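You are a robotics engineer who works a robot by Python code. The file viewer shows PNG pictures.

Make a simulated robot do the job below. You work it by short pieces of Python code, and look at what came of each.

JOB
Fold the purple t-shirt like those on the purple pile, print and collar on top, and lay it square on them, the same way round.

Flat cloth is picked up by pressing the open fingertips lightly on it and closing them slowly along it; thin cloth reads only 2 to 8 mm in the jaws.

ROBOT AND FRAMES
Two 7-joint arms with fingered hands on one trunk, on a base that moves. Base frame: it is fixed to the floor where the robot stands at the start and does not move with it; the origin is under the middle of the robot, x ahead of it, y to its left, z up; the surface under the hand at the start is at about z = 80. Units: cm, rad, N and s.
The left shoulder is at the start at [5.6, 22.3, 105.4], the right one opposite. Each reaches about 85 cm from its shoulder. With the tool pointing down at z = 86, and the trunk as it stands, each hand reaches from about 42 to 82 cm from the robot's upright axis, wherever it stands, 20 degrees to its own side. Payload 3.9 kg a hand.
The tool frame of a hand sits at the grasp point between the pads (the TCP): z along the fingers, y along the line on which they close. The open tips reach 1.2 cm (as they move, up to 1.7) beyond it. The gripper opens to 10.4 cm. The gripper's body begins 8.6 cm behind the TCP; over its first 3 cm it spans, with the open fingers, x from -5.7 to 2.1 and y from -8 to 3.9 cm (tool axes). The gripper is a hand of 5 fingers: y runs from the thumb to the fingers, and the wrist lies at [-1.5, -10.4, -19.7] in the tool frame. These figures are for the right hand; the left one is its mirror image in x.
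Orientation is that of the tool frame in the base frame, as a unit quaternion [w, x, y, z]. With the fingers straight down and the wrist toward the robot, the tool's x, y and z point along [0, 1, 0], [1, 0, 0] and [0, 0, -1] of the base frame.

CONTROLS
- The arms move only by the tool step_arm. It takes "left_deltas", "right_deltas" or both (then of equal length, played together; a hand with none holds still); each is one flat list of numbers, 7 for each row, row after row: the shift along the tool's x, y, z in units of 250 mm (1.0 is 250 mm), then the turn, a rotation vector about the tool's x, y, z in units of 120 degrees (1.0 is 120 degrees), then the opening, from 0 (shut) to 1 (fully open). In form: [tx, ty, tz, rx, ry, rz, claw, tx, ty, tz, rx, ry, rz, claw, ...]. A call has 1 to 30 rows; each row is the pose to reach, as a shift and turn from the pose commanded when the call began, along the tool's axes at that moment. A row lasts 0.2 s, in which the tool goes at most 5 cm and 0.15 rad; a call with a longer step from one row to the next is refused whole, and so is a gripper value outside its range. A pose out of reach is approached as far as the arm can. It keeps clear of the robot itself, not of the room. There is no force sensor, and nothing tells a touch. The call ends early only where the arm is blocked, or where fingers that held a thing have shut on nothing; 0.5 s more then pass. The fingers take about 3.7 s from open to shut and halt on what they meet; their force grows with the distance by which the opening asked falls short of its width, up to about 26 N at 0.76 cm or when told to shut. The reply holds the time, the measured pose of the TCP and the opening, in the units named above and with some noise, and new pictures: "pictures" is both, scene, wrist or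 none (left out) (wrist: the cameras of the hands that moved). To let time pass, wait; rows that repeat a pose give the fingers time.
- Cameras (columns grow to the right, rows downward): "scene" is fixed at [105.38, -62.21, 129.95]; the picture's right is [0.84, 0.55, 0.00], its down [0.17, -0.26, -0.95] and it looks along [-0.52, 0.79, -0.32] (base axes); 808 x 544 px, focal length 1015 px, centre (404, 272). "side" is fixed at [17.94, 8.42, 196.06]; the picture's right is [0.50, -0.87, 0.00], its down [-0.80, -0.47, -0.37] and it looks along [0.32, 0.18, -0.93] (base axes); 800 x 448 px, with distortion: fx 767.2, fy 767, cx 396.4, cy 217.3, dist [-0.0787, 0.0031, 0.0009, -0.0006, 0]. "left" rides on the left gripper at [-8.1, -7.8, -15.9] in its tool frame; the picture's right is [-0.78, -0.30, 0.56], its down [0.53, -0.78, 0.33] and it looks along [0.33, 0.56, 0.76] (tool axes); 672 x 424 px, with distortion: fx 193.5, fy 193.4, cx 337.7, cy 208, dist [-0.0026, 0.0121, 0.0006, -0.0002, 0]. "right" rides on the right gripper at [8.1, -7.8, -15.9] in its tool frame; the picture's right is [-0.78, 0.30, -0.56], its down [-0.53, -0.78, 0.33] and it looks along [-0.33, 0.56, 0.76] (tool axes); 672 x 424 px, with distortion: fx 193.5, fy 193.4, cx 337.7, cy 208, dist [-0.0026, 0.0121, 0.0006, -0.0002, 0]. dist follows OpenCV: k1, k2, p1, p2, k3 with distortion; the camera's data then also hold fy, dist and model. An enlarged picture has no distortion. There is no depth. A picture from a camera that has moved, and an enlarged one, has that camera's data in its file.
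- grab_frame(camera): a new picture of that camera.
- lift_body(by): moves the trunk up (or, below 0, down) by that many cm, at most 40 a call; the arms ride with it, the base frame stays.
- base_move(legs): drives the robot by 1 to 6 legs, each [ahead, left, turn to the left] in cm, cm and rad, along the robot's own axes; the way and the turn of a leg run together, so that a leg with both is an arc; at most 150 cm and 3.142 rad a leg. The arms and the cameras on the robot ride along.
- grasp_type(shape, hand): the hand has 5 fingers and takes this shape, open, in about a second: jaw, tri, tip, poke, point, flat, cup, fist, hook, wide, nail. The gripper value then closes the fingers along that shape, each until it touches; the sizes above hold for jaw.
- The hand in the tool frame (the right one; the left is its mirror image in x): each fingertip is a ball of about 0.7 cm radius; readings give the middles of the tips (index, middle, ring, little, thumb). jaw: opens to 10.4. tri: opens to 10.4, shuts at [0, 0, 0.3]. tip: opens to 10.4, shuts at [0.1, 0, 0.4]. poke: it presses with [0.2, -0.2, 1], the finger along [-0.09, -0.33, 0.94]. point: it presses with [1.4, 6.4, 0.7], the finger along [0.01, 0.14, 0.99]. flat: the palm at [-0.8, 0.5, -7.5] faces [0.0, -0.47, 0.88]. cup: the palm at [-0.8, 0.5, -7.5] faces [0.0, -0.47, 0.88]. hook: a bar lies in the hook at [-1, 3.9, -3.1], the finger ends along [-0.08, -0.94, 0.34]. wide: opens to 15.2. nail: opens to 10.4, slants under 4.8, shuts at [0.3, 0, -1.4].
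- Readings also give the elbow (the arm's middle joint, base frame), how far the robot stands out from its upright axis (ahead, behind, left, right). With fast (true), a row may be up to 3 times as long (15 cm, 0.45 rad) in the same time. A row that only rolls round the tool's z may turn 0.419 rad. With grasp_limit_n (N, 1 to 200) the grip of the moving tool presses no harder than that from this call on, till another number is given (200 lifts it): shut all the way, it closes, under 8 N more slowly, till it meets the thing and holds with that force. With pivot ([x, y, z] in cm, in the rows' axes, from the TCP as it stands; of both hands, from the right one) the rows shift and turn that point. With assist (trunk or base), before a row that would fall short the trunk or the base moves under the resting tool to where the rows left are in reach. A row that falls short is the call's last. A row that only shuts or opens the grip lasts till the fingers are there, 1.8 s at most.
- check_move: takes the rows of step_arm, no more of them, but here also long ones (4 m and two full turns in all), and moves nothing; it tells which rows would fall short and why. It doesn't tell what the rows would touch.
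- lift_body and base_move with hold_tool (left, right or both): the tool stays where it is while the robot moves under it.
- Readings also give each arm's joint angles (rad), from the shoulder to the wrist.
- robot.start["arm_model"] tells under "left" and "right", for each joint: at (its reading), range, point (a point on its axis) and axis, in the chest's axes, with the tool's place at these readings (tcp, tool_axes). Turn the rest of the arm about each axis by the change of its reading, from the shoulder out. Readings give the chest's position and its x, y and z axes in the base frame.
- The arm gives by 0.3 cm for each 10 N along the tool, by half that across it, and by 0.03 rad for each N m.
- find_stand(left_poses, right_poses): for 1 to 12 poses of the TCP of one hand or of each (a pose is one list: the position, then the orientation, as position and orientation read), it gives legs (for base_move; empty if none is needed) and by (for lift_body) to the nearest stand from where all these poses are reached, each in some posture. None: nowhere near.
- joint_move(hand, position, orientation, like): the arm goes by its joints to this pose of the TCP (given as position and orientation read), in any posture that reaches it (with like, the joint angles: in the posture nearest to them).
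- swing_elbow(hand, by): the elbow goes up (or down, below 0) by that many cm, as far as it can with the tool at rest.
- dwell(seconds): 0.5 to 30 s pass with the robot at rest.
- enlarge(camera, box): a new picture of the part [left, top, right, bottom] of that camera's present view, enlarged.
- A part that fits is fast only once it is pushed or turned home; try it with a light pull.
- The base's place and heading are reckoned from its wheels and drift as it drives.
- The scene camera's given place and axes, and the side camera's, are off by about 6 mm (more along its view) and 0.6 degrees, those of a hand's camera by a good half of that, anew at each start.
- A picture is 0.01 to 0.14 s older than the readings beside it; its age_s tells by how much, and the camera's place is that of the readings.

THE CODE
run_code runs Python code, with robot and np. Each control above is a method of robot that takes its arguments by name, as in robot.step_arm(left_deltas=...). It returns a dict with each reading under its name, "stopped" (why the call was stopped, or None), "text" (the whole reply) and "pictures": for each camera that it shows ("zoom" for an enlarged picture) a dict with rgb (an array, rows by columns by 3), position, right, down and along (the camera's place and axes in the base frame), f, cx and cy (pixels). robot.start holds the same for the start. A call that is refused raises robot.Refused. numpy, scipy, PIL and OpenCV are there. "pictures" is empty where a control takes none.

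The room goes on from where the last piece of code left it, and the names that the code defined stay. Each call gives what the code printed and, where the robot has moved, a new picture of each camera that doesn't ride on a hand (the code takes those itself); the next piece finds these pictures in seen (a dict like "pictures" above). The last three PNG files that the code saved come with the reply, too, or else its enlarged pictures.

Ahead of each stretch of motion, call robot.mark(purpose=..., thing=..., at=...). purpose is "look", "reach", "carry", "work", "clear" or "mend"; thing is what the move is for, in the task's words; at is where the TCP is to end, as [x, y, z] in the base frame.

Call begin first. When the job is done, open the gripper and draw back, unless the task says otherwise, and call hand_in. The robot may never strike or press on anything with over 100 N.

Request:
begin()

```text
The code runs in /workdir/runs/start0.
time_s: 0.0
left_position: [40.43, 34.02, 102.41]
left_orientation: [-0.002, 0.705, 0.71, 0.006]
left_gripper_width: 10.37
left_shape: jaw
left_fingertips: [[-0.65, 5.81, 0.29], [1.12, 5.86, 0.33], [2.8, 5.92, -0.03], [4.31, 5.7, -1.89], [0.02, -5.88, 0.22]]
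left_joint angles: [1.417, 1.391, -0.628, 2.169, 1.443, -1.649, 0.703]
left_elbow: [12.8, 54.29, 104.8]
right_position: [43.38, -2.35, 105.65]
right_orientation: [0.001, 0.708, 0.706, 0.0]
right_gripper_width: 10.37
right_shape: jaw
right_fingertips: [[0.6, 5.74, 0.38], [-1.12, 5.85, 0.31], [-2.88, 5.88, -0.02], [-4.27, 5.76, -1.9], [0.03, -5.84, 0.18]]
right_joint angles: [2.231, 0.377, -1.464, 1.911, -1.677, 1.677, -1.625]
right_elbow: [33.0, -32.5, 120.5]
trunk travel left (down, up): [-17.8, 21.3]
robot x, y, heading: [0.0, -0.01, 0.001]
stands out: [51.0, 43.0, 61.0, 40.0]
chest position: [0.62, -1.05, 106.47]
chest axes: [[0.9884, 0.0015, -0.1518], [0.0, 1.0, 0.0099], [0.1518, -0.0098, 0.9884]]
at 0 s; pictures: scene, side
```

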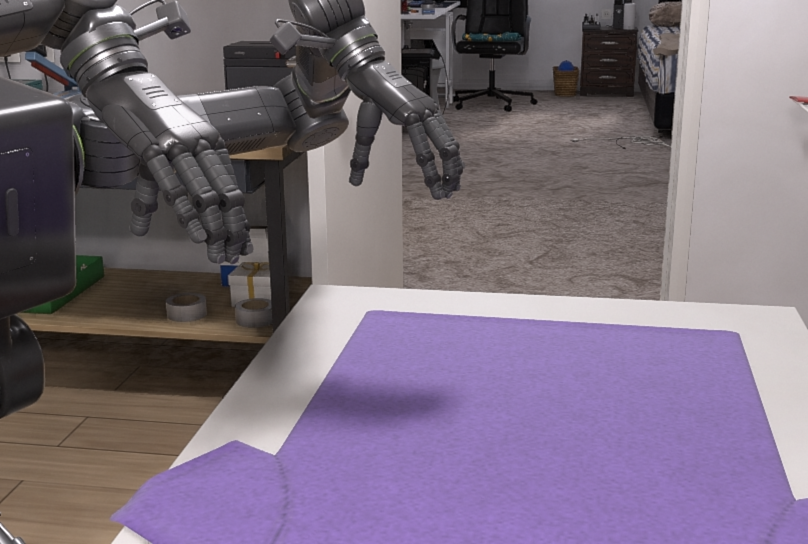

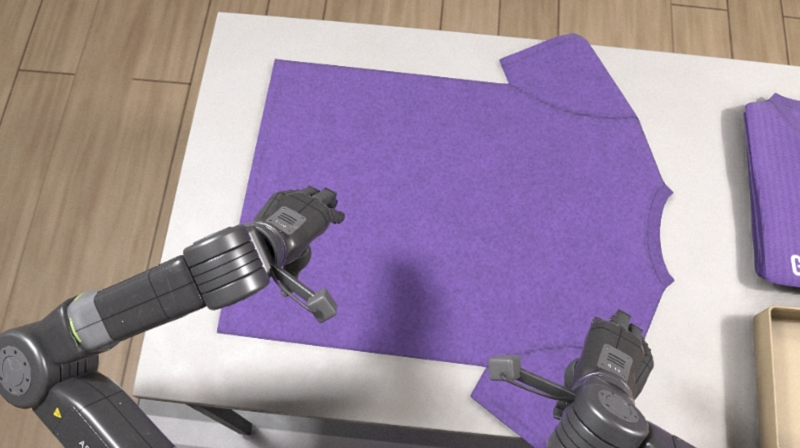

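```python
import numpy as np, cv2
from PIL import Image
print(robot.start.keys())
P={}
for c in ['scene','side','left','right']:
    r=robot.grab_frame(camera=c)
    p=r['pictures'][c]
    P[c]=p
    print(c,{k:v for k,v in p.items() if k!='rgb'})
for c in ['left','right']:
    Image.fromarray(P[c]['rgb']).resize((1344,848),Image.LANCZOS).save(c+'.png')
print(robot.start['arm_model'])
```

```text
dict_keys(['stopped', 'text', 'time_s', 'left_position', 'left_orientation', 'left_gripper_width', 'left_shape', 'left_fingertips', 'left_joint angles', 'left_elbow', 'right_position', 'right_orientation', 'right_gripper_width', 'right_shape', 'right_fingertips', 'right_joint angles', 'right_elbow', 'trunk travel left (down, up)', 'robot x, y, heading', 'stands out', 'chest position', 'chest axes', 'pictures', 'arm_model'])
scene {'position': array([105.38, -62.21, 129.95]), 'right': array([0.8376, 0.5463, 0.    ]), 'down': array([ 0.1721, -0.2638, -0.9491]), 'along': array([-0.5185,  0.7949, -0.315 ]), 'f': 1015.1, 'cx': 404.0, 'cy': 272.0, 'age_s': 0.041}
side {'position': array([ 17.94,   8.42, 196.06]), 'right': array([ 0.5011, -0.8654,  0.    ]), 'down': array([-0.8043, -0.4657, -0.3691]), 'along': array([ 0.3195,  0.185 , -0.9294]), 'f': 767.2, 'cx': 396.4, 'cy': 217.3, 'fy': 767.0, 'dist': array([-0.0787,  0.0031,  0.0009, -0.0006,  0.    ]), 'model': 'radial', 'age_s': 0.042}
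left {'position': array([ 32.5 ,  25.65, 118.13]), 'right': array([-0.2869, -0.7726, -0.5665]), 'down': array([-0.779 ,  0.5323, -0.3314]), 'along': array([ 0.5575,  0.3462, -0.7546]), 'f': 193.5, 'cx': 337.7, 'cy': 208.0, 'fy': 193.4, 'dist': array([-0.0026,  0.0121,  0.0006, -0.0002,  0.    ]), 'model': 'radial', 'age_s': 0.023}
right {'position': array([ 35.54,   5.9 , 121.54]), 'right': array([ 0.2933, -0.7761,  0.5581]), 'down': array([-0.7778, -0.5332, -0.3327]), 'along': array([ 0.5558, -0.3365, -0.7602]), 'f': 193.5, 'cx': 337.7, 'cy': 208.0, 'fy': 193.4, 'dist': array([-0.0026,  0.0121,  0.0006, -0.0002,  0.    ]), 'model': 'radial', 'age_s': 0.046}
{'left': {'at': [1.41738, 1.39173, -0.62832, 2.16962, 1.44269, -1.65003, 0.70354], 'range': [[-1.15192, 2.96706], [-0.40143, 2.56563], [-2.56563, 2.56563], [0.03491, 2.51327], [-2.86234, 2.86234], [-2.00713, 2.00713], [-3.00197, 3.00197]], 'point': [[5.15, 16.39, -0.43], [5.16, 23.35, -0.5], [6.9, 33.01, -0.88], [12.37, 55.36, -0.35], [18.1, 50.72, 6.23], [27.97, 37.65, 18.65], [31.89, 37.63, 14.79]], 'axis': [[-0.0015, -1.0, 0.0098], [0.1627, 0.0094, 0.9866], [-0.1772, -0.9834, 0.0386], [0.6896, -0.1521, -0.7081], [-0.4801, 0.6359, -0.6042], [-0.4497, -0.7698, -0.4529], [-0.7128, 0.0037, 0.7014]], 'slides': [False, False, False, False, False, False, False], 'tcp': [41.21, 36.03, 0.69], 'tool_axes': [[-0.0053, 0.9999, -0.0106], [0.9891, 0.0068, 0.1471], [0.1472, -0.0097, -0.9891]]}, 'right': {'at': [2.22966, 0.37734, -1.46398, 1.91096, -1.67656, 1.67691, -1.62438], 'range': [[-1.15192, 2.96706], [-0.40143, 2.56563], [-2.56563, 2.56563], [0.03491, 2.51327], [-2.86234, 2.86234], [-2.00713, 2.00713], [-3.00197, 3.00197]], 'point': [[5.1, -14.31, -0.13], [5.09, -21.26, -0.06], [12.36, -24.84, 5.5], [29.8, -31.34, 19.05],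 [31.04, -21.77, 21.2], [30.4, -1.31, 23.09], [34.31, -1.41, 19.21]], 'axis': [[-0.0015, -1.0, 0.0098], [0.6042, -0.0087, -0.7968], [0.7402, -0.3641, 0.5653], [-0.6322, -0.0906, 0.7695], [-0.0311, 0.9953, 0.0916], [-0.7031, 0.0433, -0.7097], [0.7097, -0.0193, -0.7043]], 'slides': [False, False, False, False, False, False, False], 'tcp': [43.57, -0.27, 5.03], 'tool_axes': [[0.0066, 0.9998, -0.0208], [0.9897, -0.0035, 0.1429], [0.1428, -0.0216, -0.9895]]}}
at 0 s; pictures: left.png, right.png
```

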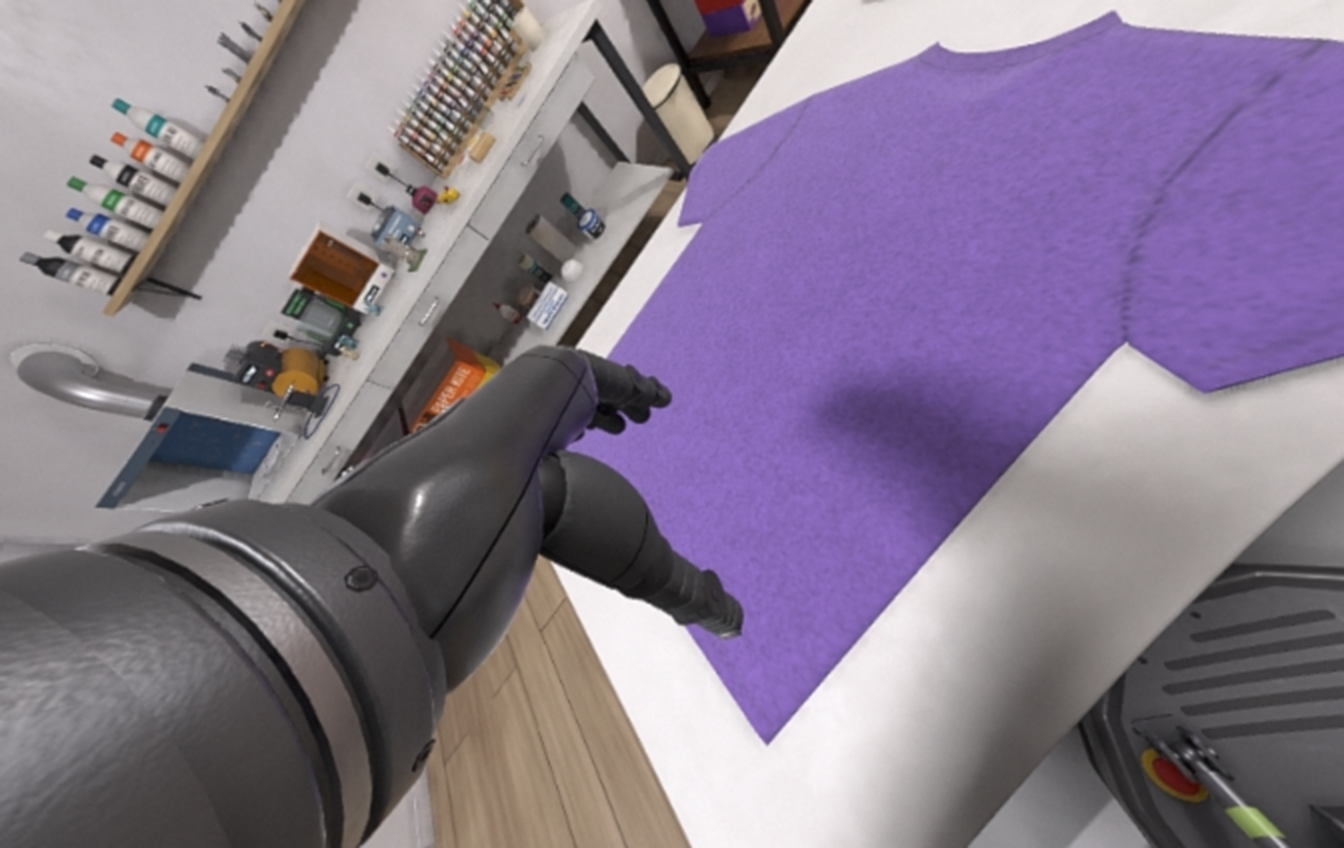

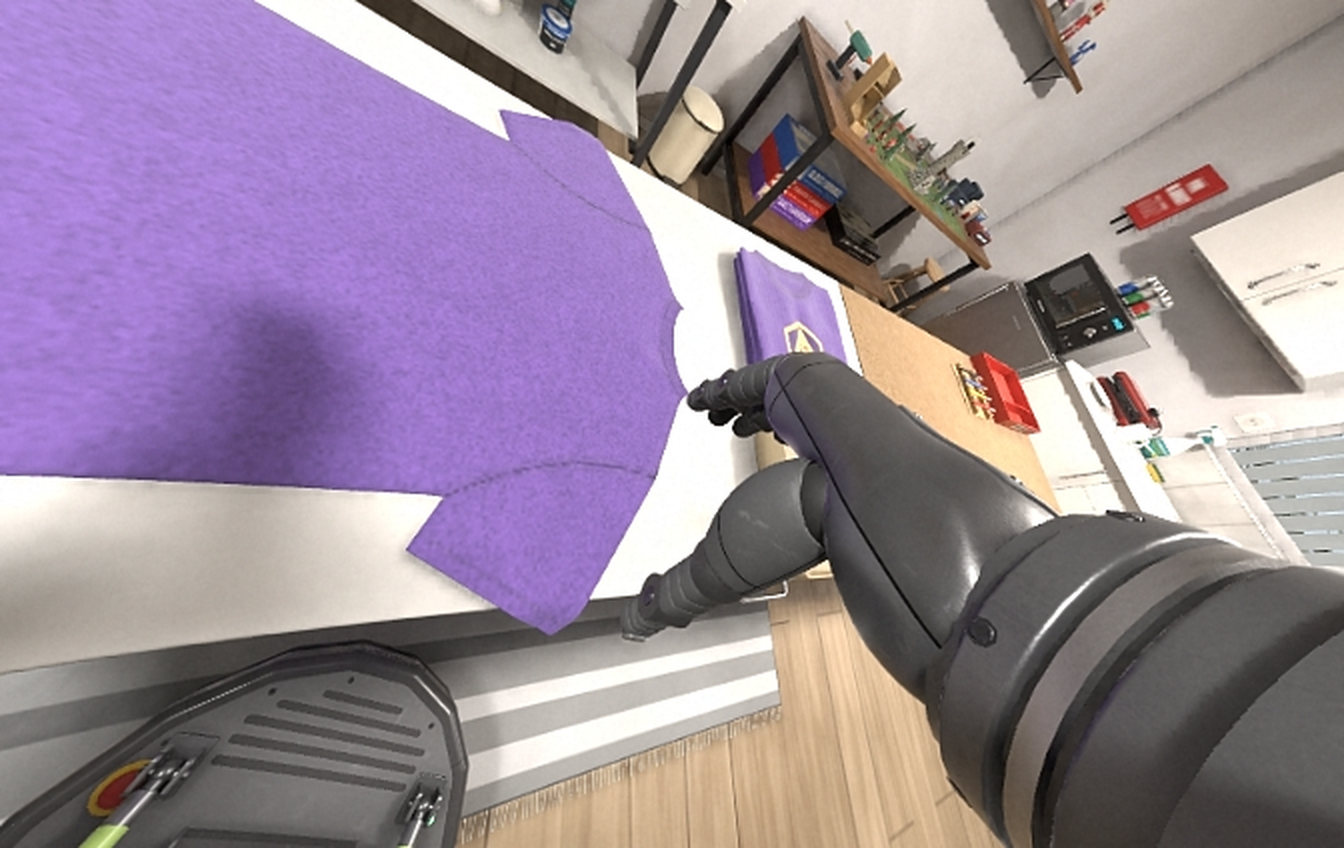

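```python
from scipy.spatial.transform import Rotation as Rot
def Kof(p):
    K=np.array([[p['f'],0,p['cx']],[0,p.get('fy',p['f']),p['cy']],[0,0,1.]])
    d=np.array(p.get('dist',np.zeros(5)),float)
    R=np.array([p['right'],p['down'],p['along']],float)
    return K,d,R,np.array(p['position'],float)
def proj(p,X):
    K,d,R,c=Kof(p)
    X=np.atleast_2d(np.array(X,float))
    Y=(X-c)@R.T
    x=Y[:,0]/Y[:,2];y=Y[:,1]/Y[:,2]
    r2=x*x+y*y
    k=1+d[0]*r2+d[1]*r2**2+d[4]*r2**3
    xd=x*k+2*d[2]*x*y+d[3]*(r2+2*x*x); yd=y*k+d[2]*(r2+2*y*y)+2*d[3]*x*y
    uv=np.stack([K[0,0]*xd+K[0,2],K[1,1]*yd+K[1,2]],1)
    uv[(Y[:,2]<=0)|(r2>6)]=-1e4
    return uv
def ray(p,uv):
    K,d,R,c=Kof(p)
    n=cv2.undistortPoints(np.array(uv,float).reshape(-1,1,2),K,d).reshape(-1,2)
    D=np.c_[n,np.ones(len(n))]@R
    return c,D/np.linalg.norm(D,axis=1,keepdims=True)
def back(p,uv,z=80.):
    c,D=ray(p,uv)
    return c+D*((z-c[2])/D[:,2])[:,None]
def tri(obs):
    A=np.zeros((3,3));b=np.zeros(3)
    for p,uv in obs:
        c,D=ray(p,[uv]);D=D[0]
        M=np.eye(3)-np.outer(D,D);A+=M;b+=M@c
    X=np.linalg.solve(A,b)
    return X,[np.round(proj(p,X)[0]-uv,1) for p,uv in obs]
def ortho(p,xr=(10,130),yr=(-80,80),z=80.,s=7,grid=10):
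    xs=np.arange(xr[1],xr[0],-1/s);ys=np.arange(yr[1],yr[0],-1/s)
    Xg,Yg=np.meshgrid(xs,ys,indexing='ij')
    uv=proj(p,np.c_[Xg.ravel(),Yg.ravel(),np.full(Xg.size,z)]).astype(np.float32)
    im=cv2.remap(p['rgb'],uv[:,0].reshape(Xg.shape),uv[:,1].reshape(Xg.shape),cv2.INTER_CUBIC).copy()
    if grid:
        ov=im.copy()
        for x in range(int(np.ceil(xr[0]/grid)*grid),int(xr[1])+1,grid):
            r=int((xr[1]-x)*s);cv2.line(ov,(0,r),(im.shape[1],r),(0,255,0),1)
        for y in range(int(np.ceil(yr[0]/grid)*grid),int(yr[1])+1,grid):
            c=int((yr[1]-y)*s);cv2.line(ov,(c,0),(c,im.shape[0]),(0,255,0),1)
        im=cv2.addWeighted(im,.7,ov,.3,0)
        for x in range(int(np.ceil(xr[0]/grid)*grid),int(xr[1])+1,grid):
            cv2.putText(im,str(x),(2,int((xr[1]-x)*s)),0,.45,(255,0,0),1)
        for y in range(int(np.ceil(yr[0]/grid)*grid),int(yr[1])+1,grid):
            cv2.putText(im,str(y),(int((yr[1]-y)*s),12),0,.45,(255,0,0),1)
    return im
def save(im,n): Image.fromarray(im).save(n)
save(ortho(P['side']),'o_side.png');save(ortho(P['right']),'o_right.png');save(ortho(P['scene']),'o_scene.png')
```

```text
at 0 s; pictures: o_side.png, o_right.png, o_scene.png
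```

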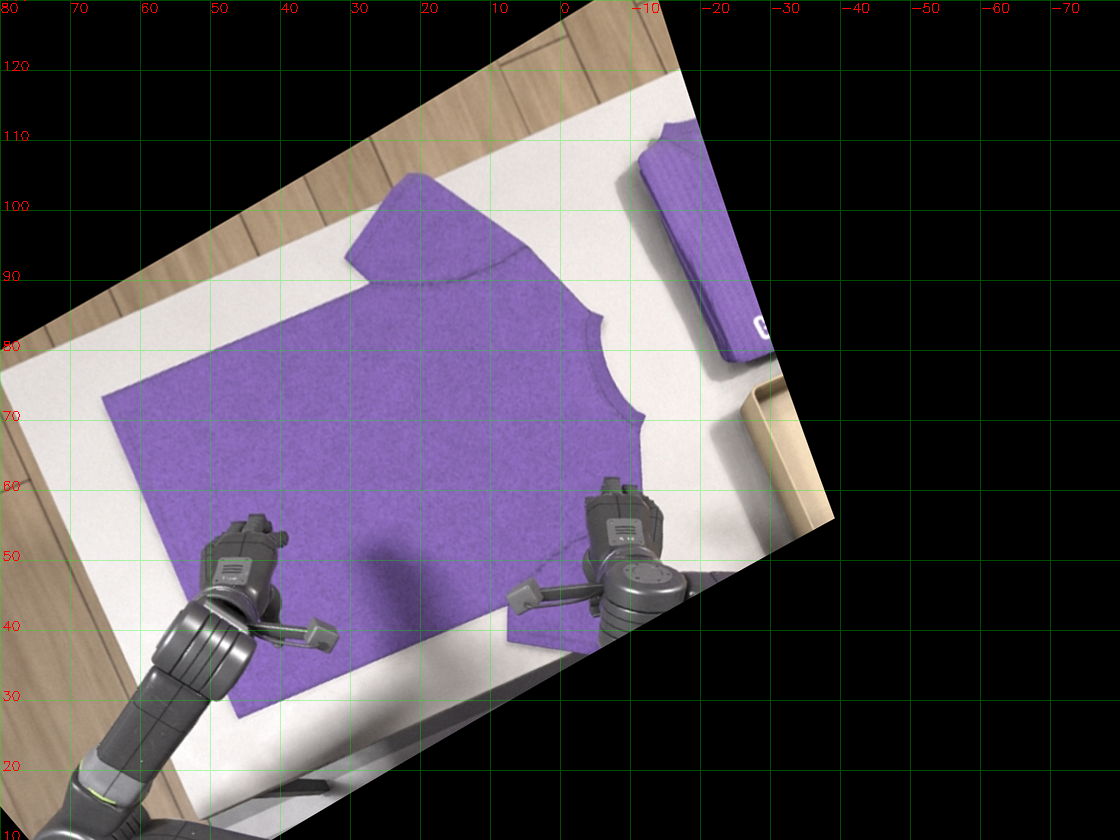

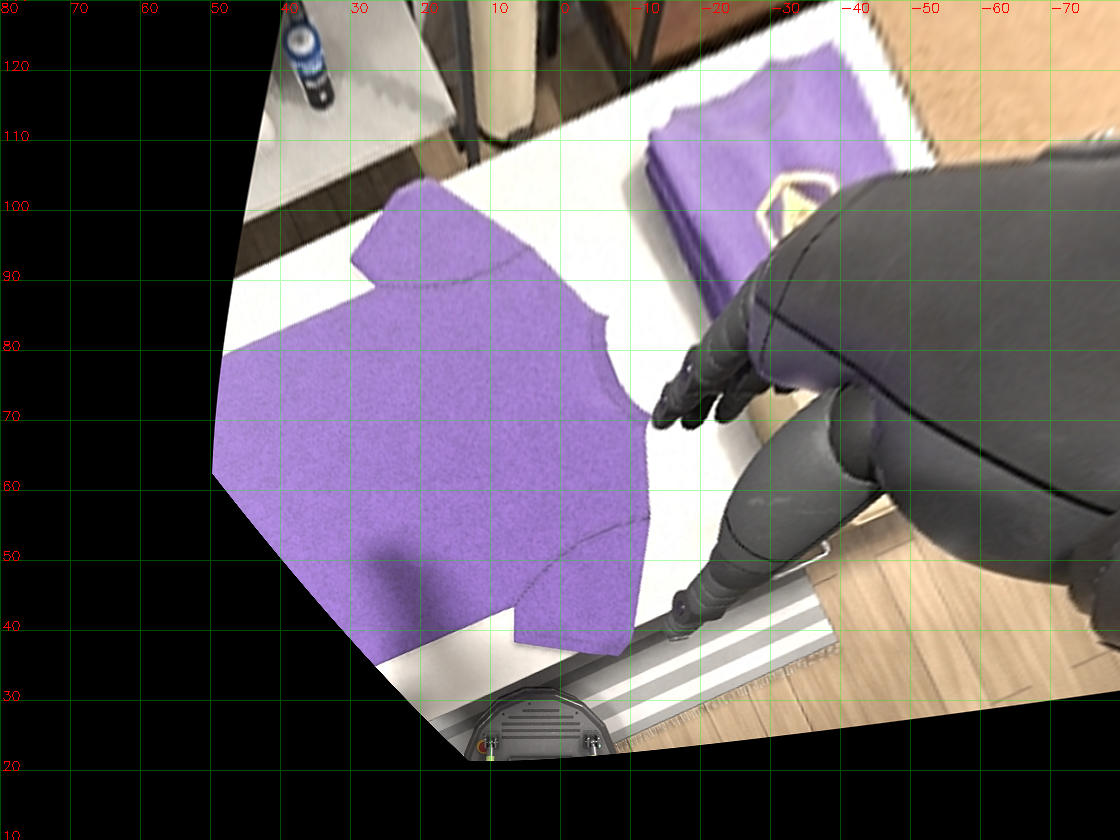

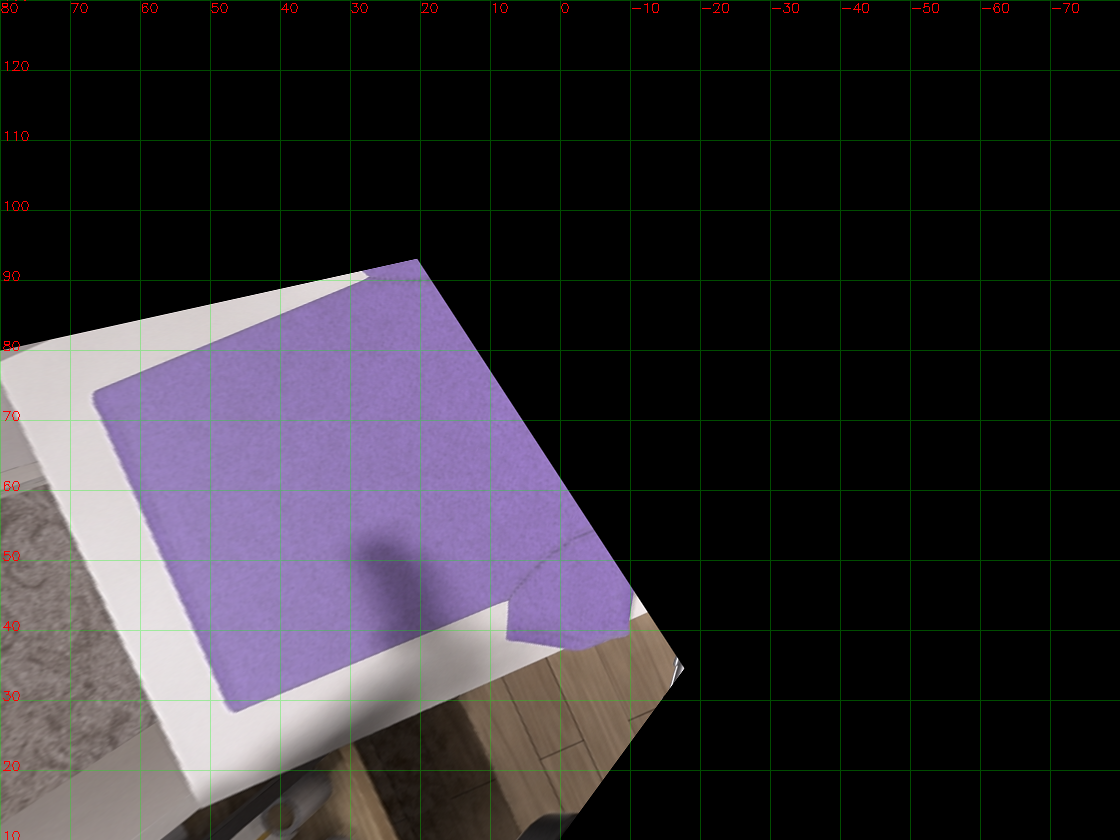

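```python
Z={}
def zoom(cam,box,name=None):
    r=robot.enlarge(camera=cam,box=box);p=r['pictures']['zoom']
    if name: save(p['rgb'],name+'.png');Z[name]=p
    print(p['rgb'].shape,{k:v for k,v in p.items() if k!='rgb'})
    return p
zoom('side',[640,70,800,330],'z_pile_side')
zoom('right',[345,105,455,205],'z_pile_right')
zoom('side',[600,160,720,310],'z_collar')
```

```text
(448, 800, 3) {'position': array([ 17.94,   8.42, 196.06]), 'right': array([ 0.5011, -0.8654,  0.    ]), 'down': array([-0.8043, -0.4657, -0.3691]), 'along': array([ 0.3195,  0.185 , -0.9294]), 'f': 1287.4, 'cx': 79.2, 'cy': 254.3, 'age_s': 0.042}
(422, 672, 3) {'position': array([ 35.54,   5.9 , 121.54]), 'right': array([ 0.2933, -0.7761,  0.5581]), 'down': array([-0.7778, -0.5332, -0.3327]), 'along': array([ 0.5558, -0.3365, -0.7602]), 'f': 816.4, 'cx': 73.1, 'cy': 434.9, 'age_s': 0.046}
(448, 800, 3) {'position': array([ 17.94,   8.42, 196.06]), 'right': array([ 0.5011, -0.8654,  0.    ]), 'down': array([-0.8043, -0.4657, -0.3691]), 'along': array([ 0.3195,  0.185 , -0.9294]), 'f': 2255.5, 'cx': -384.7, 'cy': 171.3, 'age_s': 0.042}
at 0 s; pictures: z_pile_side.png, z_pile_right.png, z_collar.png
```

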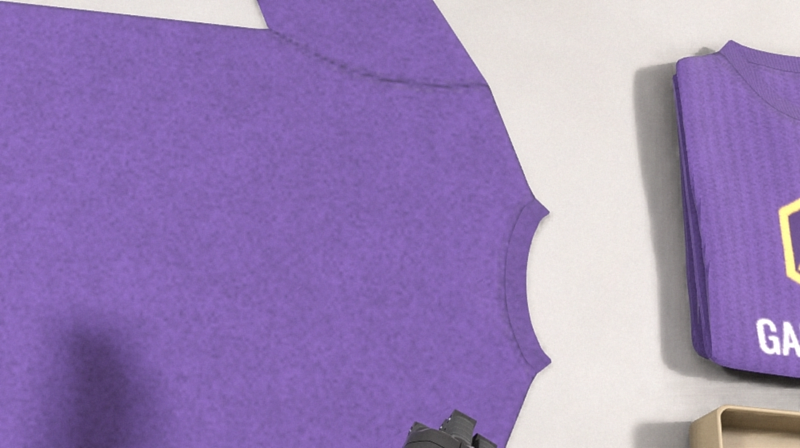

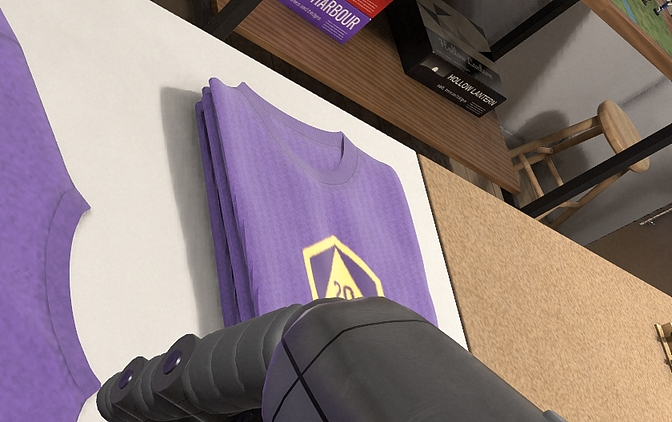

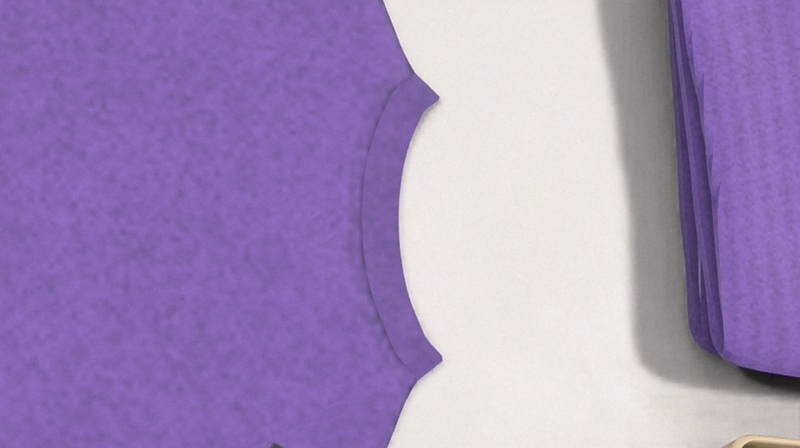

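```python
# table edges from side picture
for uv in [(218,13),(135,396),(799,66),(520,436)]:
    print(uv,back(P['side'],[uv])[0].round(1))
a=back(P['side'],[(218,13),(799,66)]);d=a[1]-a[0];print(np.degrees(np.arctan2(d[0],-d[1])))
# height of the cloth by triangulation
for nm,obs in {
 'near hem':[(P['side'],(217.5,332.5)),(P['left'],(383.5,371.5)),],
 'near armpit':[(P['side'],(486,367)),(P['left'],(563,171.5)),(P['right'],(219.5,247.5)),(P['scene'],(276,456))],
 'near cuff low':[(P['side'],(471,396)),(P['left'],(602,196)),(P['right'],(203.5,275)),(P['scene'],(237,440))],
 'far armpit':[(P['side'],(509,84)),(P['right'],(254.5,70)),(P['scene'],(796,500))],
 'table corner':[(P['side'],(135,396)),(P['scene'],(313,284.5))],
 'table corner far':[(P['side'],(218,13)),(P['scene'],(795,307))],
 'pile collar tip':[(Z['z_pile_side'],(731,40)),(Z['z_pile_right'],(243,82))],
 'pile corner':[(Z['z_pile_side'],(679,61)),(Z['z_pile_right'],(211,78))],
 'collar far':[(Z['z_pile_side'],(550,212)),(Z['z_pile_right'],(91,208))],
}.items():
    X,e=tri(obs);print(nm,X.round(1),e)
```

```text
(218, 13) [76.4 80.2 80. ]
(135, 396) [13.  51.1 80. ]
(799, 66) [120.2 -17.   80. ]
(520, 436) [37.  -1.6 80. ]
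24.24125575153023
near hem [27.3 45.6 80.4] [array([0.3, 1. ]), array([-1. , -0.6])]
near armpit [43.6  7.4 79.5] [array([0.6, 0.4]), array([-3. , -1.1]), array([-1.9, -2.2]), array([-6.8,  1.4])]
near cuff low [38.5  7.2 79.9] [array([1.2, 0.6]), array([-0.5, -2.1]), array([-4. , -3.2]), array([-6.4,  1.8])]
far armpit [90.2 27.1 79.5] [array([ 1. , -1.5]), array([-0.7, -2. ]), array([-5.2,  4.6])]
table corner [13.5 51.9 79.4] [array([-0.9, -5.1]), array([-5. ,  1.3])]
table corner far [77.5 81.1 79.4] [array([ 0.1, -4. ]), array([-4.7,  2.6])]
pile collar tip [110.6 -14.9  82.2] [array([2.1, 1.7]), array([-1.8, -2.4])]
pile corner [104.6 -10.9  83.6] [array([2.2, 1.7]), array([-2.1, -2.5])]
collar far [84.5 -6.6 80.4] [array([3.1, 2.7]), array([-3.3, -4.2])]
at 0 s; pictures: none, as the robot has not moved
```

```python
TH=np.radians(23.8)
RT=Rot.from_euler('z',TH).as_matrix()
def T2B(X): return np.array(X,float)@RT.T
def B2T(X): return np.array(X,float)@RT
def pT(p):
    q=dict(p)
    for k in ['position','right','down','along']: q[k]=B2T(p[k])
    return q
save(ortho(pT(P['side']),(25,110),(-70,50),s=10,grid=5),'o_side.png')
save(ortho(pT(Z['z_pile_right']),(50,110),(-95,-35),z=83.5,s=14,grid=5),'o_right.png')
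save(ortho(pT(Z['z_pile_side']),(50,110),(-95,-35),z=83.5,s=14,grid=5),'o_s2.png')
for nm,uv in dict(hem_near=(217.5,332.5),hem_far=(275,59),arm_near=(486,367),arm_far=(509,84),cuff_near=(471,396),cuff_far=(500,59),tip_far=(578,33),sh_far=(639,118),col_far=(674,193),col_near=(674,284),colmid=(660,238)).items():
    print(nm,B2T(back(P['side'],[uv],80.2))[0].round(1))
for nm,uv in dict(arm_near=(219.5,247.5),cuff_near=(203.5,275),tip_near=(275,317),sh_near=(328,238),col_near=(344,198),col_far=(341.5,154)).items():
    print(nm,B2T(back(P['right'],[uv],80.2))[0].round(1))
```

```text
hem_near [43.6 30.8 80.2]
hem_far [93.4 30.3 80.2]
arm_near [ 42.8 -10.7  80.2]
arm_far [ 92.7 -11.4  80.2]
cuff_near [38.2 -8.7 80.2]
cuff_far [97.7 -9.5 80.2]
tip_far [105.  -23.4  80.2]
sh_far [ 88.6 -34.2  80.2]
col_far [ 75.  -40.   80.2]
col_near [ 59.1 -39.6  80.2]
colmid [ 66.7 -37.5  80.2]
arm_near [ 42.4 -11.2  80.2]
cuff_near [37.7 -9.6 80.2]
tip_near [ 30.  -22.2  80.2]
sh_near [ 46.3 -34.4  80.2]
col_near [ 58.8 -40.3  80.2]
col_far [ 74.6 -40.4  80.2]
at 0 s; pictures: o_side.png, o_right.png, o_s2.png
```

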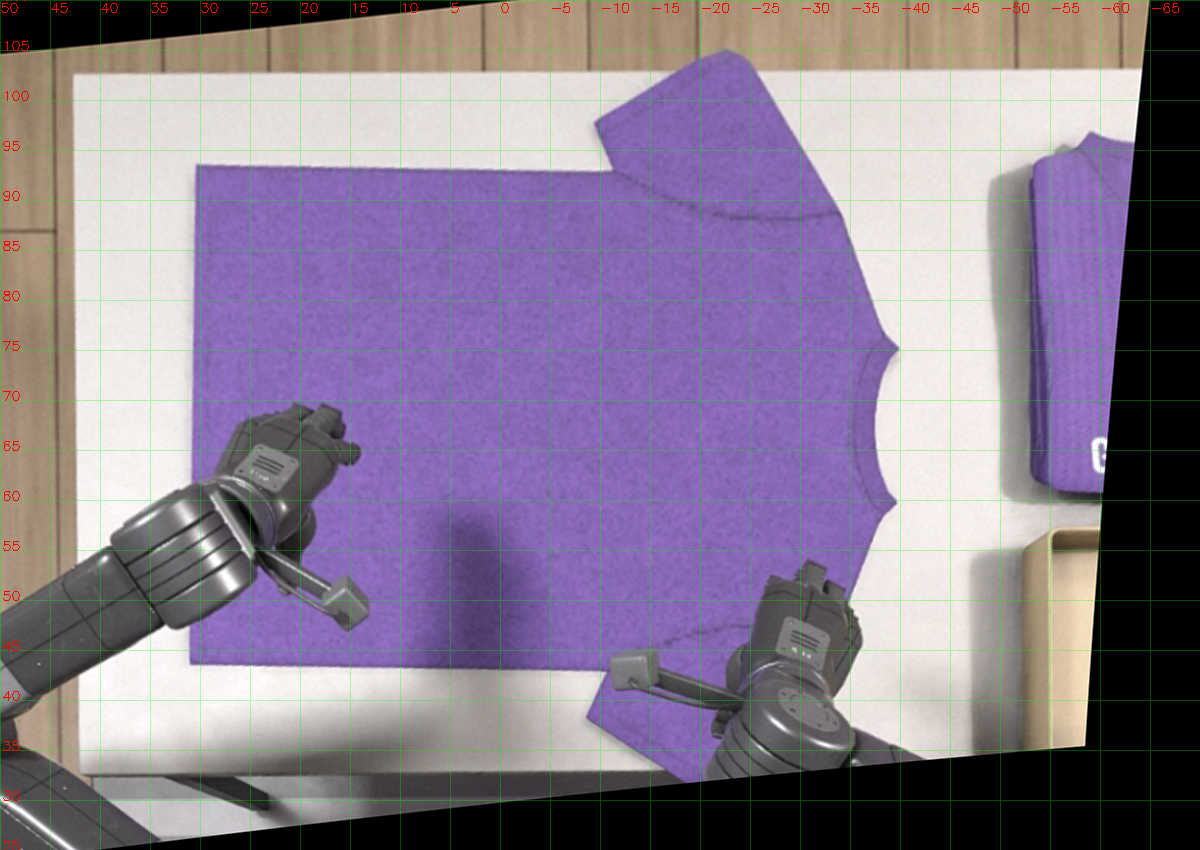

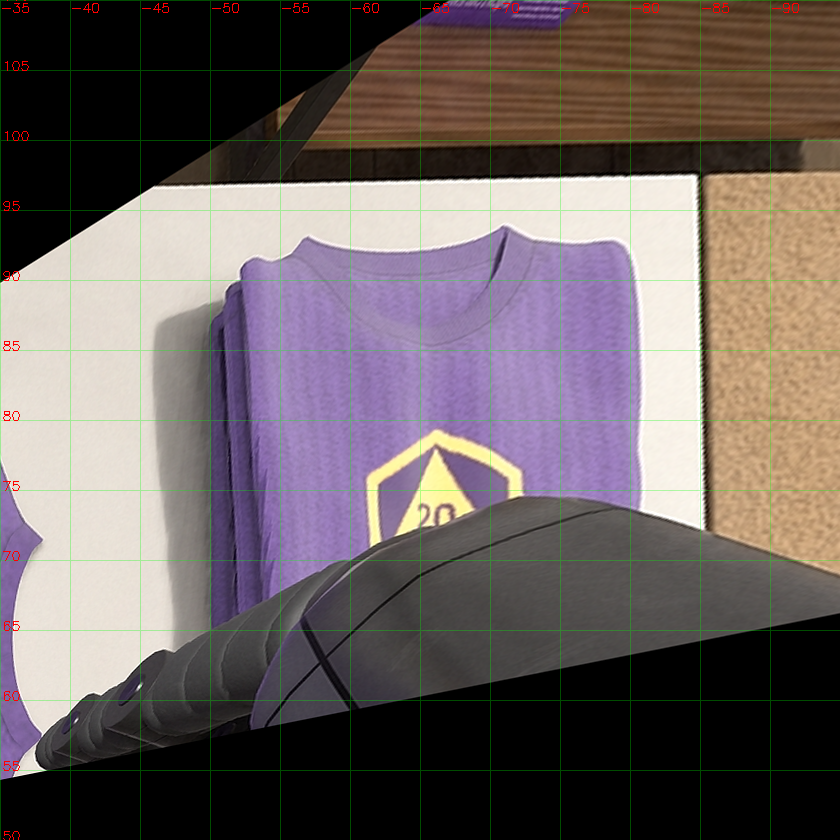

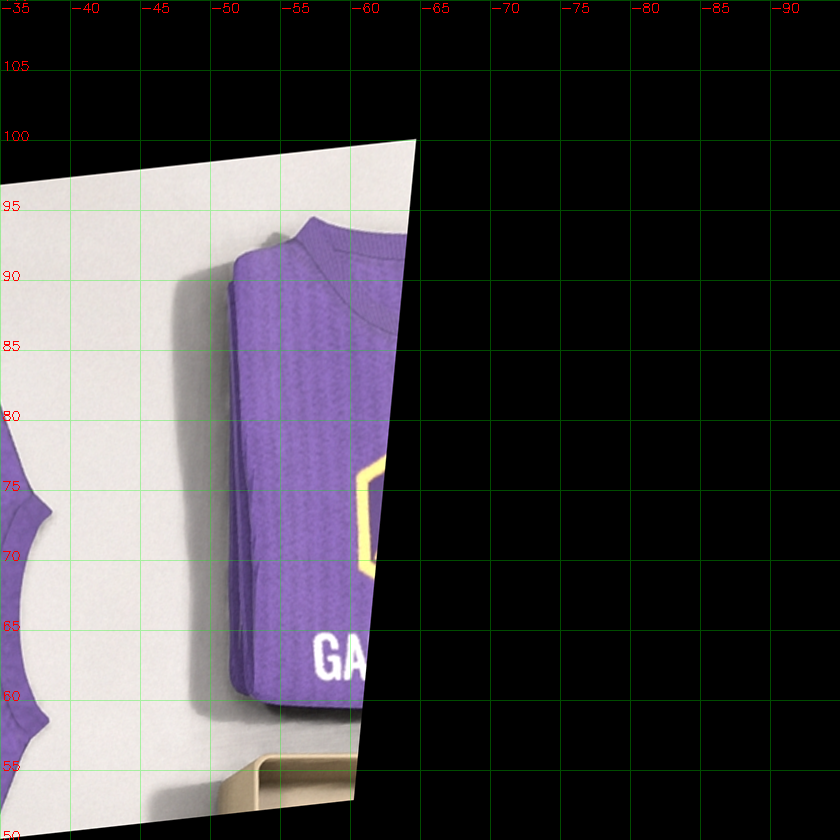

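```python
zoom('scene',[100,430,290,544],'z1')
zoom('scene',[300,275,440,365],'z2')
zoom('right',[190,220,340,330],'z3')
print(robot.dwell.__doc__ if hasattr(robot.dwell,'__doc__') else '')
```

```text
(544, 808, 3) {'position': array([105.38, -62.21, 129.95]), 'right': array([0.8376, 0.5463, 0.    ]), 'down': array([ 0.1721, -0.2638, -0.9491]), 'along': array([-0.5185,  0.7949, -0.315 ]), 'f': 4316.9, 'cx': 1292.8, 'cy': -612.7, 'age_s': 0.041}
(544, 808, 3) {'position': array([105.38, -62.21, 129.95]), 'right': array([0.8376, 0.5463, 0.    ]), 'down': array([ 0.1721, -0.2638, -0.9491]), 'along': array([-0.5185,  0.7949, -0.315 ]), 'f': 5858.7, 'cx': 600.2, 'cy': -5.0, 'age_s': 0.041}
(422, 672, 3) {'position': array([ 35.54,   5.9 , 121.54]), 'right': array([ 0.2933, -0.7761,  0.5581]), 'down': array([-0.7778, -0.5332, -0.3327]), 'along': array([ 0.5558, -0.3365, -0.7602]), 'f': 743.6, 'cx': 614.3, 'cy': -45.9, 'age_s': 0.046}
None
at 0 s; pictures: z1.png, z2.png, z3.png
```

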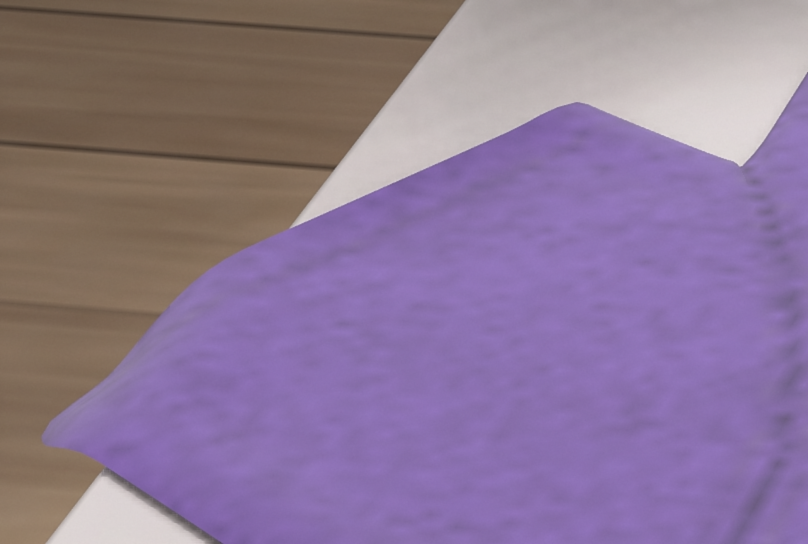

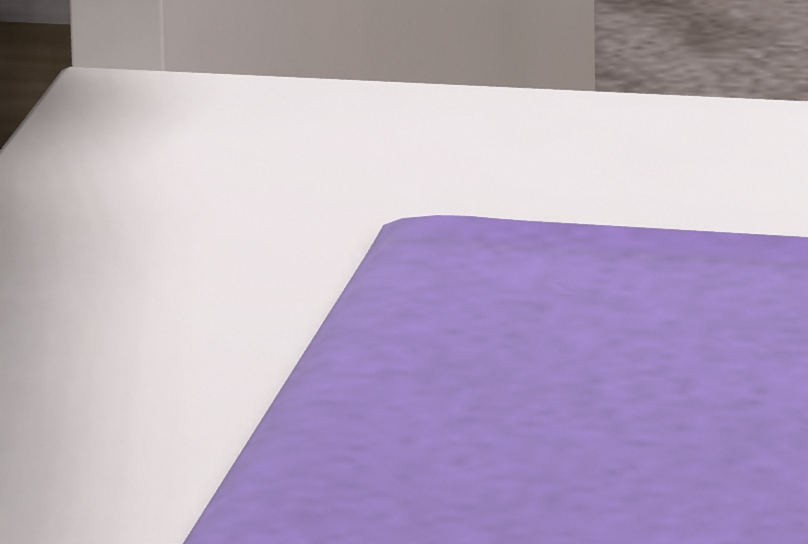

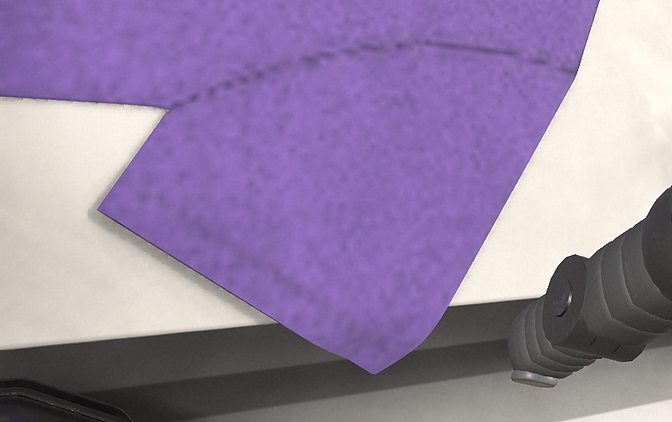

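```python
from scipy.spatial.transform import Slerp
from scipy.optimize import least_squares
from scipy.interpolate import PchipInterpolator
def q2R(q): return Rot.from_quat([q[1],q[2],q[3],q[0]])
def R2q(R): x=R.as_quat(); return [float(x[3]),float(x[0]),float(x[1]),float(x[2])]
RTr=Rot.from_matrix(RT)
R0=Rot.from_matrix(np.array([[0,1,0],[1,0,0],[0,0,-1.]]).T)
def ori(yaw=0,pitch=0,roll=0):
    # table frame. yaw: heading of tool y; pitch>0: fingers point ahead (along y); roll>0: fingers point to the left
    return Rot.from_euler('z',yaw,degrees=True)*Rot.from_euler('y',-pitch,degrees=True)*Rot.from_euler('x',roll,degrees=True)*R0
ST=dict(robot.start)
def meas(h,r=None):
    r=r or ST
    return B2T(r[h+'_position']),RTr.inv()*q2R(r[h+'_orientation'])
def ypr(R):
    e=(R*R0.inv()).as_euler('ZYX',degrees=True);return np.array([e[0],-e[1],e[2]])
def tips(h,r=None):
    r=r or ST;p,R=meas(h,r);return p+R.apply(r[h+'_fingertips'])
def baseT(r=None):
    r=r or ST;x,y,th=r['robot x, y, heading'];b=B2T([x,y,0]);return np.array([b[0],b[1],np.degrees(th-TH)])
def show(r=None):
    r=r or ST
    print('t',r['time_s'],'stopped',r['stopped'],'base',baseT(r).round(1),'trunk',r['trunk travel left (down, up)'],'chest',B2T(r['chest position']).round(1))
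    for h in ['left','right']:
        p,R=meas(h,r);print(h,p.round(2),ypr(R).round(1),'w',r[h+'_gripper_width'],'elbow',B2T(r[h+'_elbow']).round(0),'q',np.round(r[h+'_joint angles'],2))
AM=robot.start['arm_model']
def fk(h,q):
    m=AM[h];R=np.eye(3);t=np.zeros(3);pts=[]
    for i in range(7):
        Ri=Rot.from_rotvec(np.array(m['axis'][i])*(q[i]-m['at'][i])).as_matrix();pi=np.array(m['point'][i])
        pts.append(R@pi+t)
        t=t+R@(pi-Ri@pi);R=R@Ri
    return R@np.array(m['tcp'])+t,R@np.array(m['tool_axes']).T,pts
CH_R=np.array(robot.start['chest axes']).T
CH_P=np.mean([np.array(robot.start[h+'_position'])-CH_R@np.array(AM[h]['tcp']) for h in AM],0)
print(CH_P)
def ik(h,p,R,base,q0=None,chp=None,chR=None):
    Rb=Rot.from_euler('z',base[2],degrees=True).as_matrix()
    C=Rb@(CH_R if chR is None else chR);c=Rb@(CH_P if chp is None else chp)+np.array([base[0],base[1],0])
    pl=C.T@(np.array(p)-c);Rl=C.T@R.as_matrix()
    rg=np.array(AM[h]['range']);q0=np.clip(np.array(AM[h]['at'] if q0 is None else q0),rg[:,0]+.06,rg[:,1]-.06)
    def f(q):
        a,b,_=fk(h,q);return np.r_[a-pl,20*Rot.from_matrix(b@Rl.T).as_rotvec(),.05*(q-q0)]
    s=least_squares(f,q0,bounds=(rg[:,0]+.05,rg[:,1]-.05),max_nfev=60)
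    return s.x,np.linalg.norm(s.fun[:6]),C@fk(h,s.x)[2][3]+c
show()
def pose7(p,R): return list(map(float,T2B(p)))+R2q(RTr*R)
for nm,L,Rr in [('near',[([46,28,81.3],ori()),([62,28,83],ori(0,-35))],[([34,-21,81.3],ori()),([74,-21,83],ori(0,-35))]),
               ('far',[([91,28,81.3],ori()),([73,28,83],ori(0,35))],[([101,-22,81.3],ori()),([62,-21,83],ori(0,35))]),
               ('far15',[([91,28,81.3],ori(0,15))],[([101,-22,81.3],ori(0,15))])]:
    r=robot.find_stand(left_poses=[pose7(*x) for x in L],right_poses=[pose7(*x) for x in Rr]);print(nm,r['text'])
```

```text
[ -0.427424  -2.080557 107.460966]
t 0.0 stopped None base [ -0.   -0.  -23.7] trunk [-17.8, 21.3] chest [ 1.000e-01 -1.200e+00  1.065e+02]
left [ 50.72  14.81 102.41] [-23.4   0.3   0.6] w 10.37 elbow [ 34.  45. 105.] q [ 1.42  1.39 -0.63  2.17  1.44 -1.65  0.7 ]
right [ 38.74 -19.66 105.65] [-24.    0.1  -0.1] w 10.37 elbow [ 17. -43. 120.] q [ 2.23  0.38 -1.46  1.91 -1.68  1.68 -1.62]
near legs: [[22.5, 15.0, 0.0], [0.0, 0.0, 0.524]]
by: 20.0
far legs: [[30.0, 7.5, 0.0], [0.0, 0.0, 0.524]]
by: 10.0
far15 legs: [[22.5, 15.0, 0.0], [0.0, 0.0, 0.524]]
by: 0.0
at 0 s; pictures: scene, side
```

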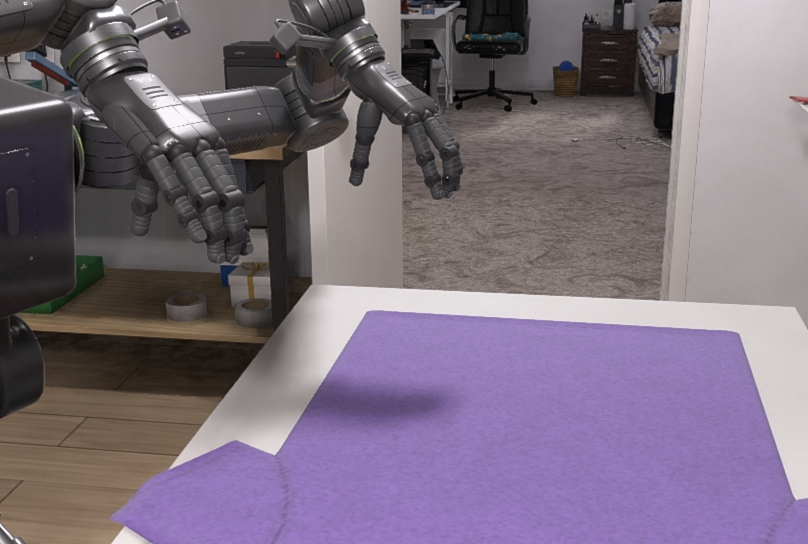

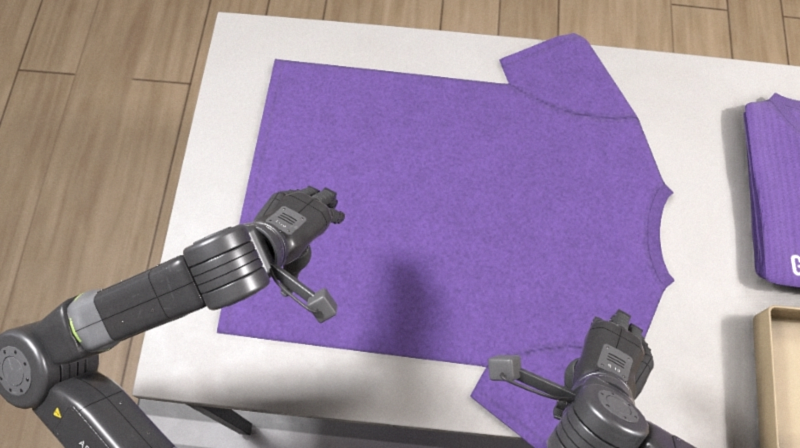

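```python
for ba in [4,8,12,16,19]:
  for dz in [0,8]:
    base=[ba,3,0];ch=CH_P+[0,0,dz]
    s=f'a={ba} dz={dz}: '
    for h,p,o in [('left',[46,28,81.3],(0,0)),('left',[62,28,83],(0,-20)),('left',[62,28,83],(0,-35)),('right',[34,-21,81.3],(0,0)),('right',[34,-21,81.3],(0,-15)),('right',[73,-21,83],(0,0)),('right',[73,-21,83],(0,-20)),('right',[73,-21,83],(0,-35)),
                  ('left',[91,28,81.3],(0,0)),('left',[91,28,81.3],(0,15)),('right',[101,-22,81.3],(0,0)),('right',[101,-22,81.3],(0,15)),('right',[101,-22,81.3],(0,30))]:
        q,e,el=ik(h,p,ori(*o),base,chp=ch);s+=f'{h[0]}{p[0]}/{o[1]}:{e:.1f} '
    print(s)
for p,o in [([46,28,81.3],(0,0))]:
    print(ik('left',p,ori(*o),[8,3,0]))
print(ik('right',[34,-21,81.3],ori(),[8,3,0]))
# trunk front from the scene picture
zoom('scene',[0,60,330,440],'z1')
zoom('right',[0,290,260,424],'z2')
zoom('left',[500,250,672,424],'z3')
```

```text
a=4 dz=0: l46/0:0.0 l62/-20:0.0 l62/-35:0.0 r34/0:6.5 r34/-15:2.8 r73/0:0.0 r73/-20:0.0 r73/-35:3.0 l91/0:7.0 l91/15:4.1 r101/0:15.1 r101/15:12.7 r101/30:11.0 
a=4 dz=8: l46/0:0.0 l62/-20:0.0 l62/-35:0.0 r34/0:4.1 r34/-15:1.0 r73/0:0.0 r73/-20:0.0 r73/-35:3.4 l91/0:8.1 l91/15:5.6 r101/0:16.4 r101/15:14.4 r101/30:13.1 
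a=8 dz=0: l46/0:0.5 l62/-20:0.0 l62/-35:0.0 r34/0:9.1 r34/-15:5.4 r73/0:0.0 r73/-20:0.0 r73/-35:0.5 l91/0:3.9 l91/15:0.7 r101/0:11.7 r101/15:9.1 r101/30:7.3 
a=8 dz=8: l46/0:0.0 l62/-20:0.0 l62/-35:0.0 r34/0:6.6 r34/-15:3.6 r73/0:0.0 r73/-20:0.0 r73/-35:0.9 l91/0:4.9 l91/15:2.2 r101/0:13.0 r101/15:10.7 r101/30:9.3 
a=12 dz=0: l46/0:3.3 l62/-20:0.0 l62/-35:0.0 r34/0:11.6 r34/-15:8.0 r73/0:0.0 r73/-20:0.0 r73/-35:0.0 l91/0:0.9 l91/15:0.0 r101/0:8.5 r101/15:5.6 r101/30:3.5 
a=12 dz=8: l46/0:0.9 l62/-20:0.0 l62/-35:0.0 r34/0:8.7 r34/-15:6.1 r73/0:0.0 r73/-20:0.0 r73/-35:0.0 l91/0:1.9 l91/15:0.0 r101/0:9.7 r101/15:7.2 r101/30:5.6 
a=16 dz=0: l46/0:5.9 l62/-20:0.0 l62/-35:0.0 r34/0:13.5 r34/-15:10.6 r73/0:0.0 r73/-20:0.0 r73/-35:0.0 l91/0:0.0 l91/15:0.0 r101/0:5.4 r101/15:2.3 r101/30:0.0 
a=16 dz=8: l46/0:3.5 l62/-20:0.0 l62/-35:0.0 r34/0:9.8 r34/-15:8.4 r73/0:0.0 r73/-20:0.0 r73/-35:0.0 l91/0:0.0 l91/15:0.0 r101/0:6.4 r101/15:3.7 r101/30:1.9 
a=19 dz=0: l46/0:7.8 l62/-20:0.0 l62/-35:0.0 r34/0:13.3 r34/-15:12.4 r73/0:0.0 r73/-20:0.0 r73/-35:0.0 l91/0:0.0 l91/15:0.0 r101/0:3.2 r101/15:0.0 r101/30:0.0 
a=19 dz=8: l46/0:5.3 l62/-20:0.0 l62/-35:0.0 r34/0:10.1 r34/-15:9.9 r73/0:0.0 r73/-20:0.0 r73/-35:0.0 l91/0:0.0 l91/15:0.0 r101/0:4.1 r101/15:1.2 r101/30:0.0 
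(array([ 0.79082961,  1.27712711, -0.78047647,  2.46327   ,  0.76833505,
       -1.36645625,  1.09806505]), np.float64(0.5195188285053448), array([20.11471905, 55.22466491, 98.49239114]))
(array([ 2.40384792,  1.28780077, -2.51563   ,  2.46327   , -1.9758763 ,
        1.0055972 , -1.94897676]), np.float64(9.135129502165226), array([ 21.6359477 , -51.47087067, 111.52769017]))
(544, 808, 3) {'position': array([105.38, -62.21, 129.95]), 'right': array([0.8376, 0.5463, 0.    ]), 'down': array([ 0.1721, -0.2638, -0.9491]), 'along': array([-0.5185,  0.7949, -0.315 ]), 'f': 1453.2, 'cx': 578.4, 'cy': 303.5, 'age_s': 0.041}
(422, 672, 3) {'position': array([ 35.54,   5.9 , 121.54]), 'right': array([ 0.2933, -0.7761,  0.5581]), 'down': array([-0.7778, -0.5332, -0.3327]), 'along': array([ 0.5558, -0.3365, -0.7602]), 'f': 553.0, 'cx': 889.6, 'cy': -188.4, 'age_s': 0.046}
(422, 672, 3) {'position': array([ 32.5 ,  25.65, 118.13]), 'right': array([-0.2869, -0.7726, -0.5665]), 'down': array([-0.779 ,  0.5323, -0.3314]), 'along': array([ 0.5575,  0.3462, -0.7546]), 'f': 481.8, 'cx': -174.5, 'cy': -96.7, 'age_s': 0.023}
at 0 s; pictures: z1.png, z2.png, z3.png
```

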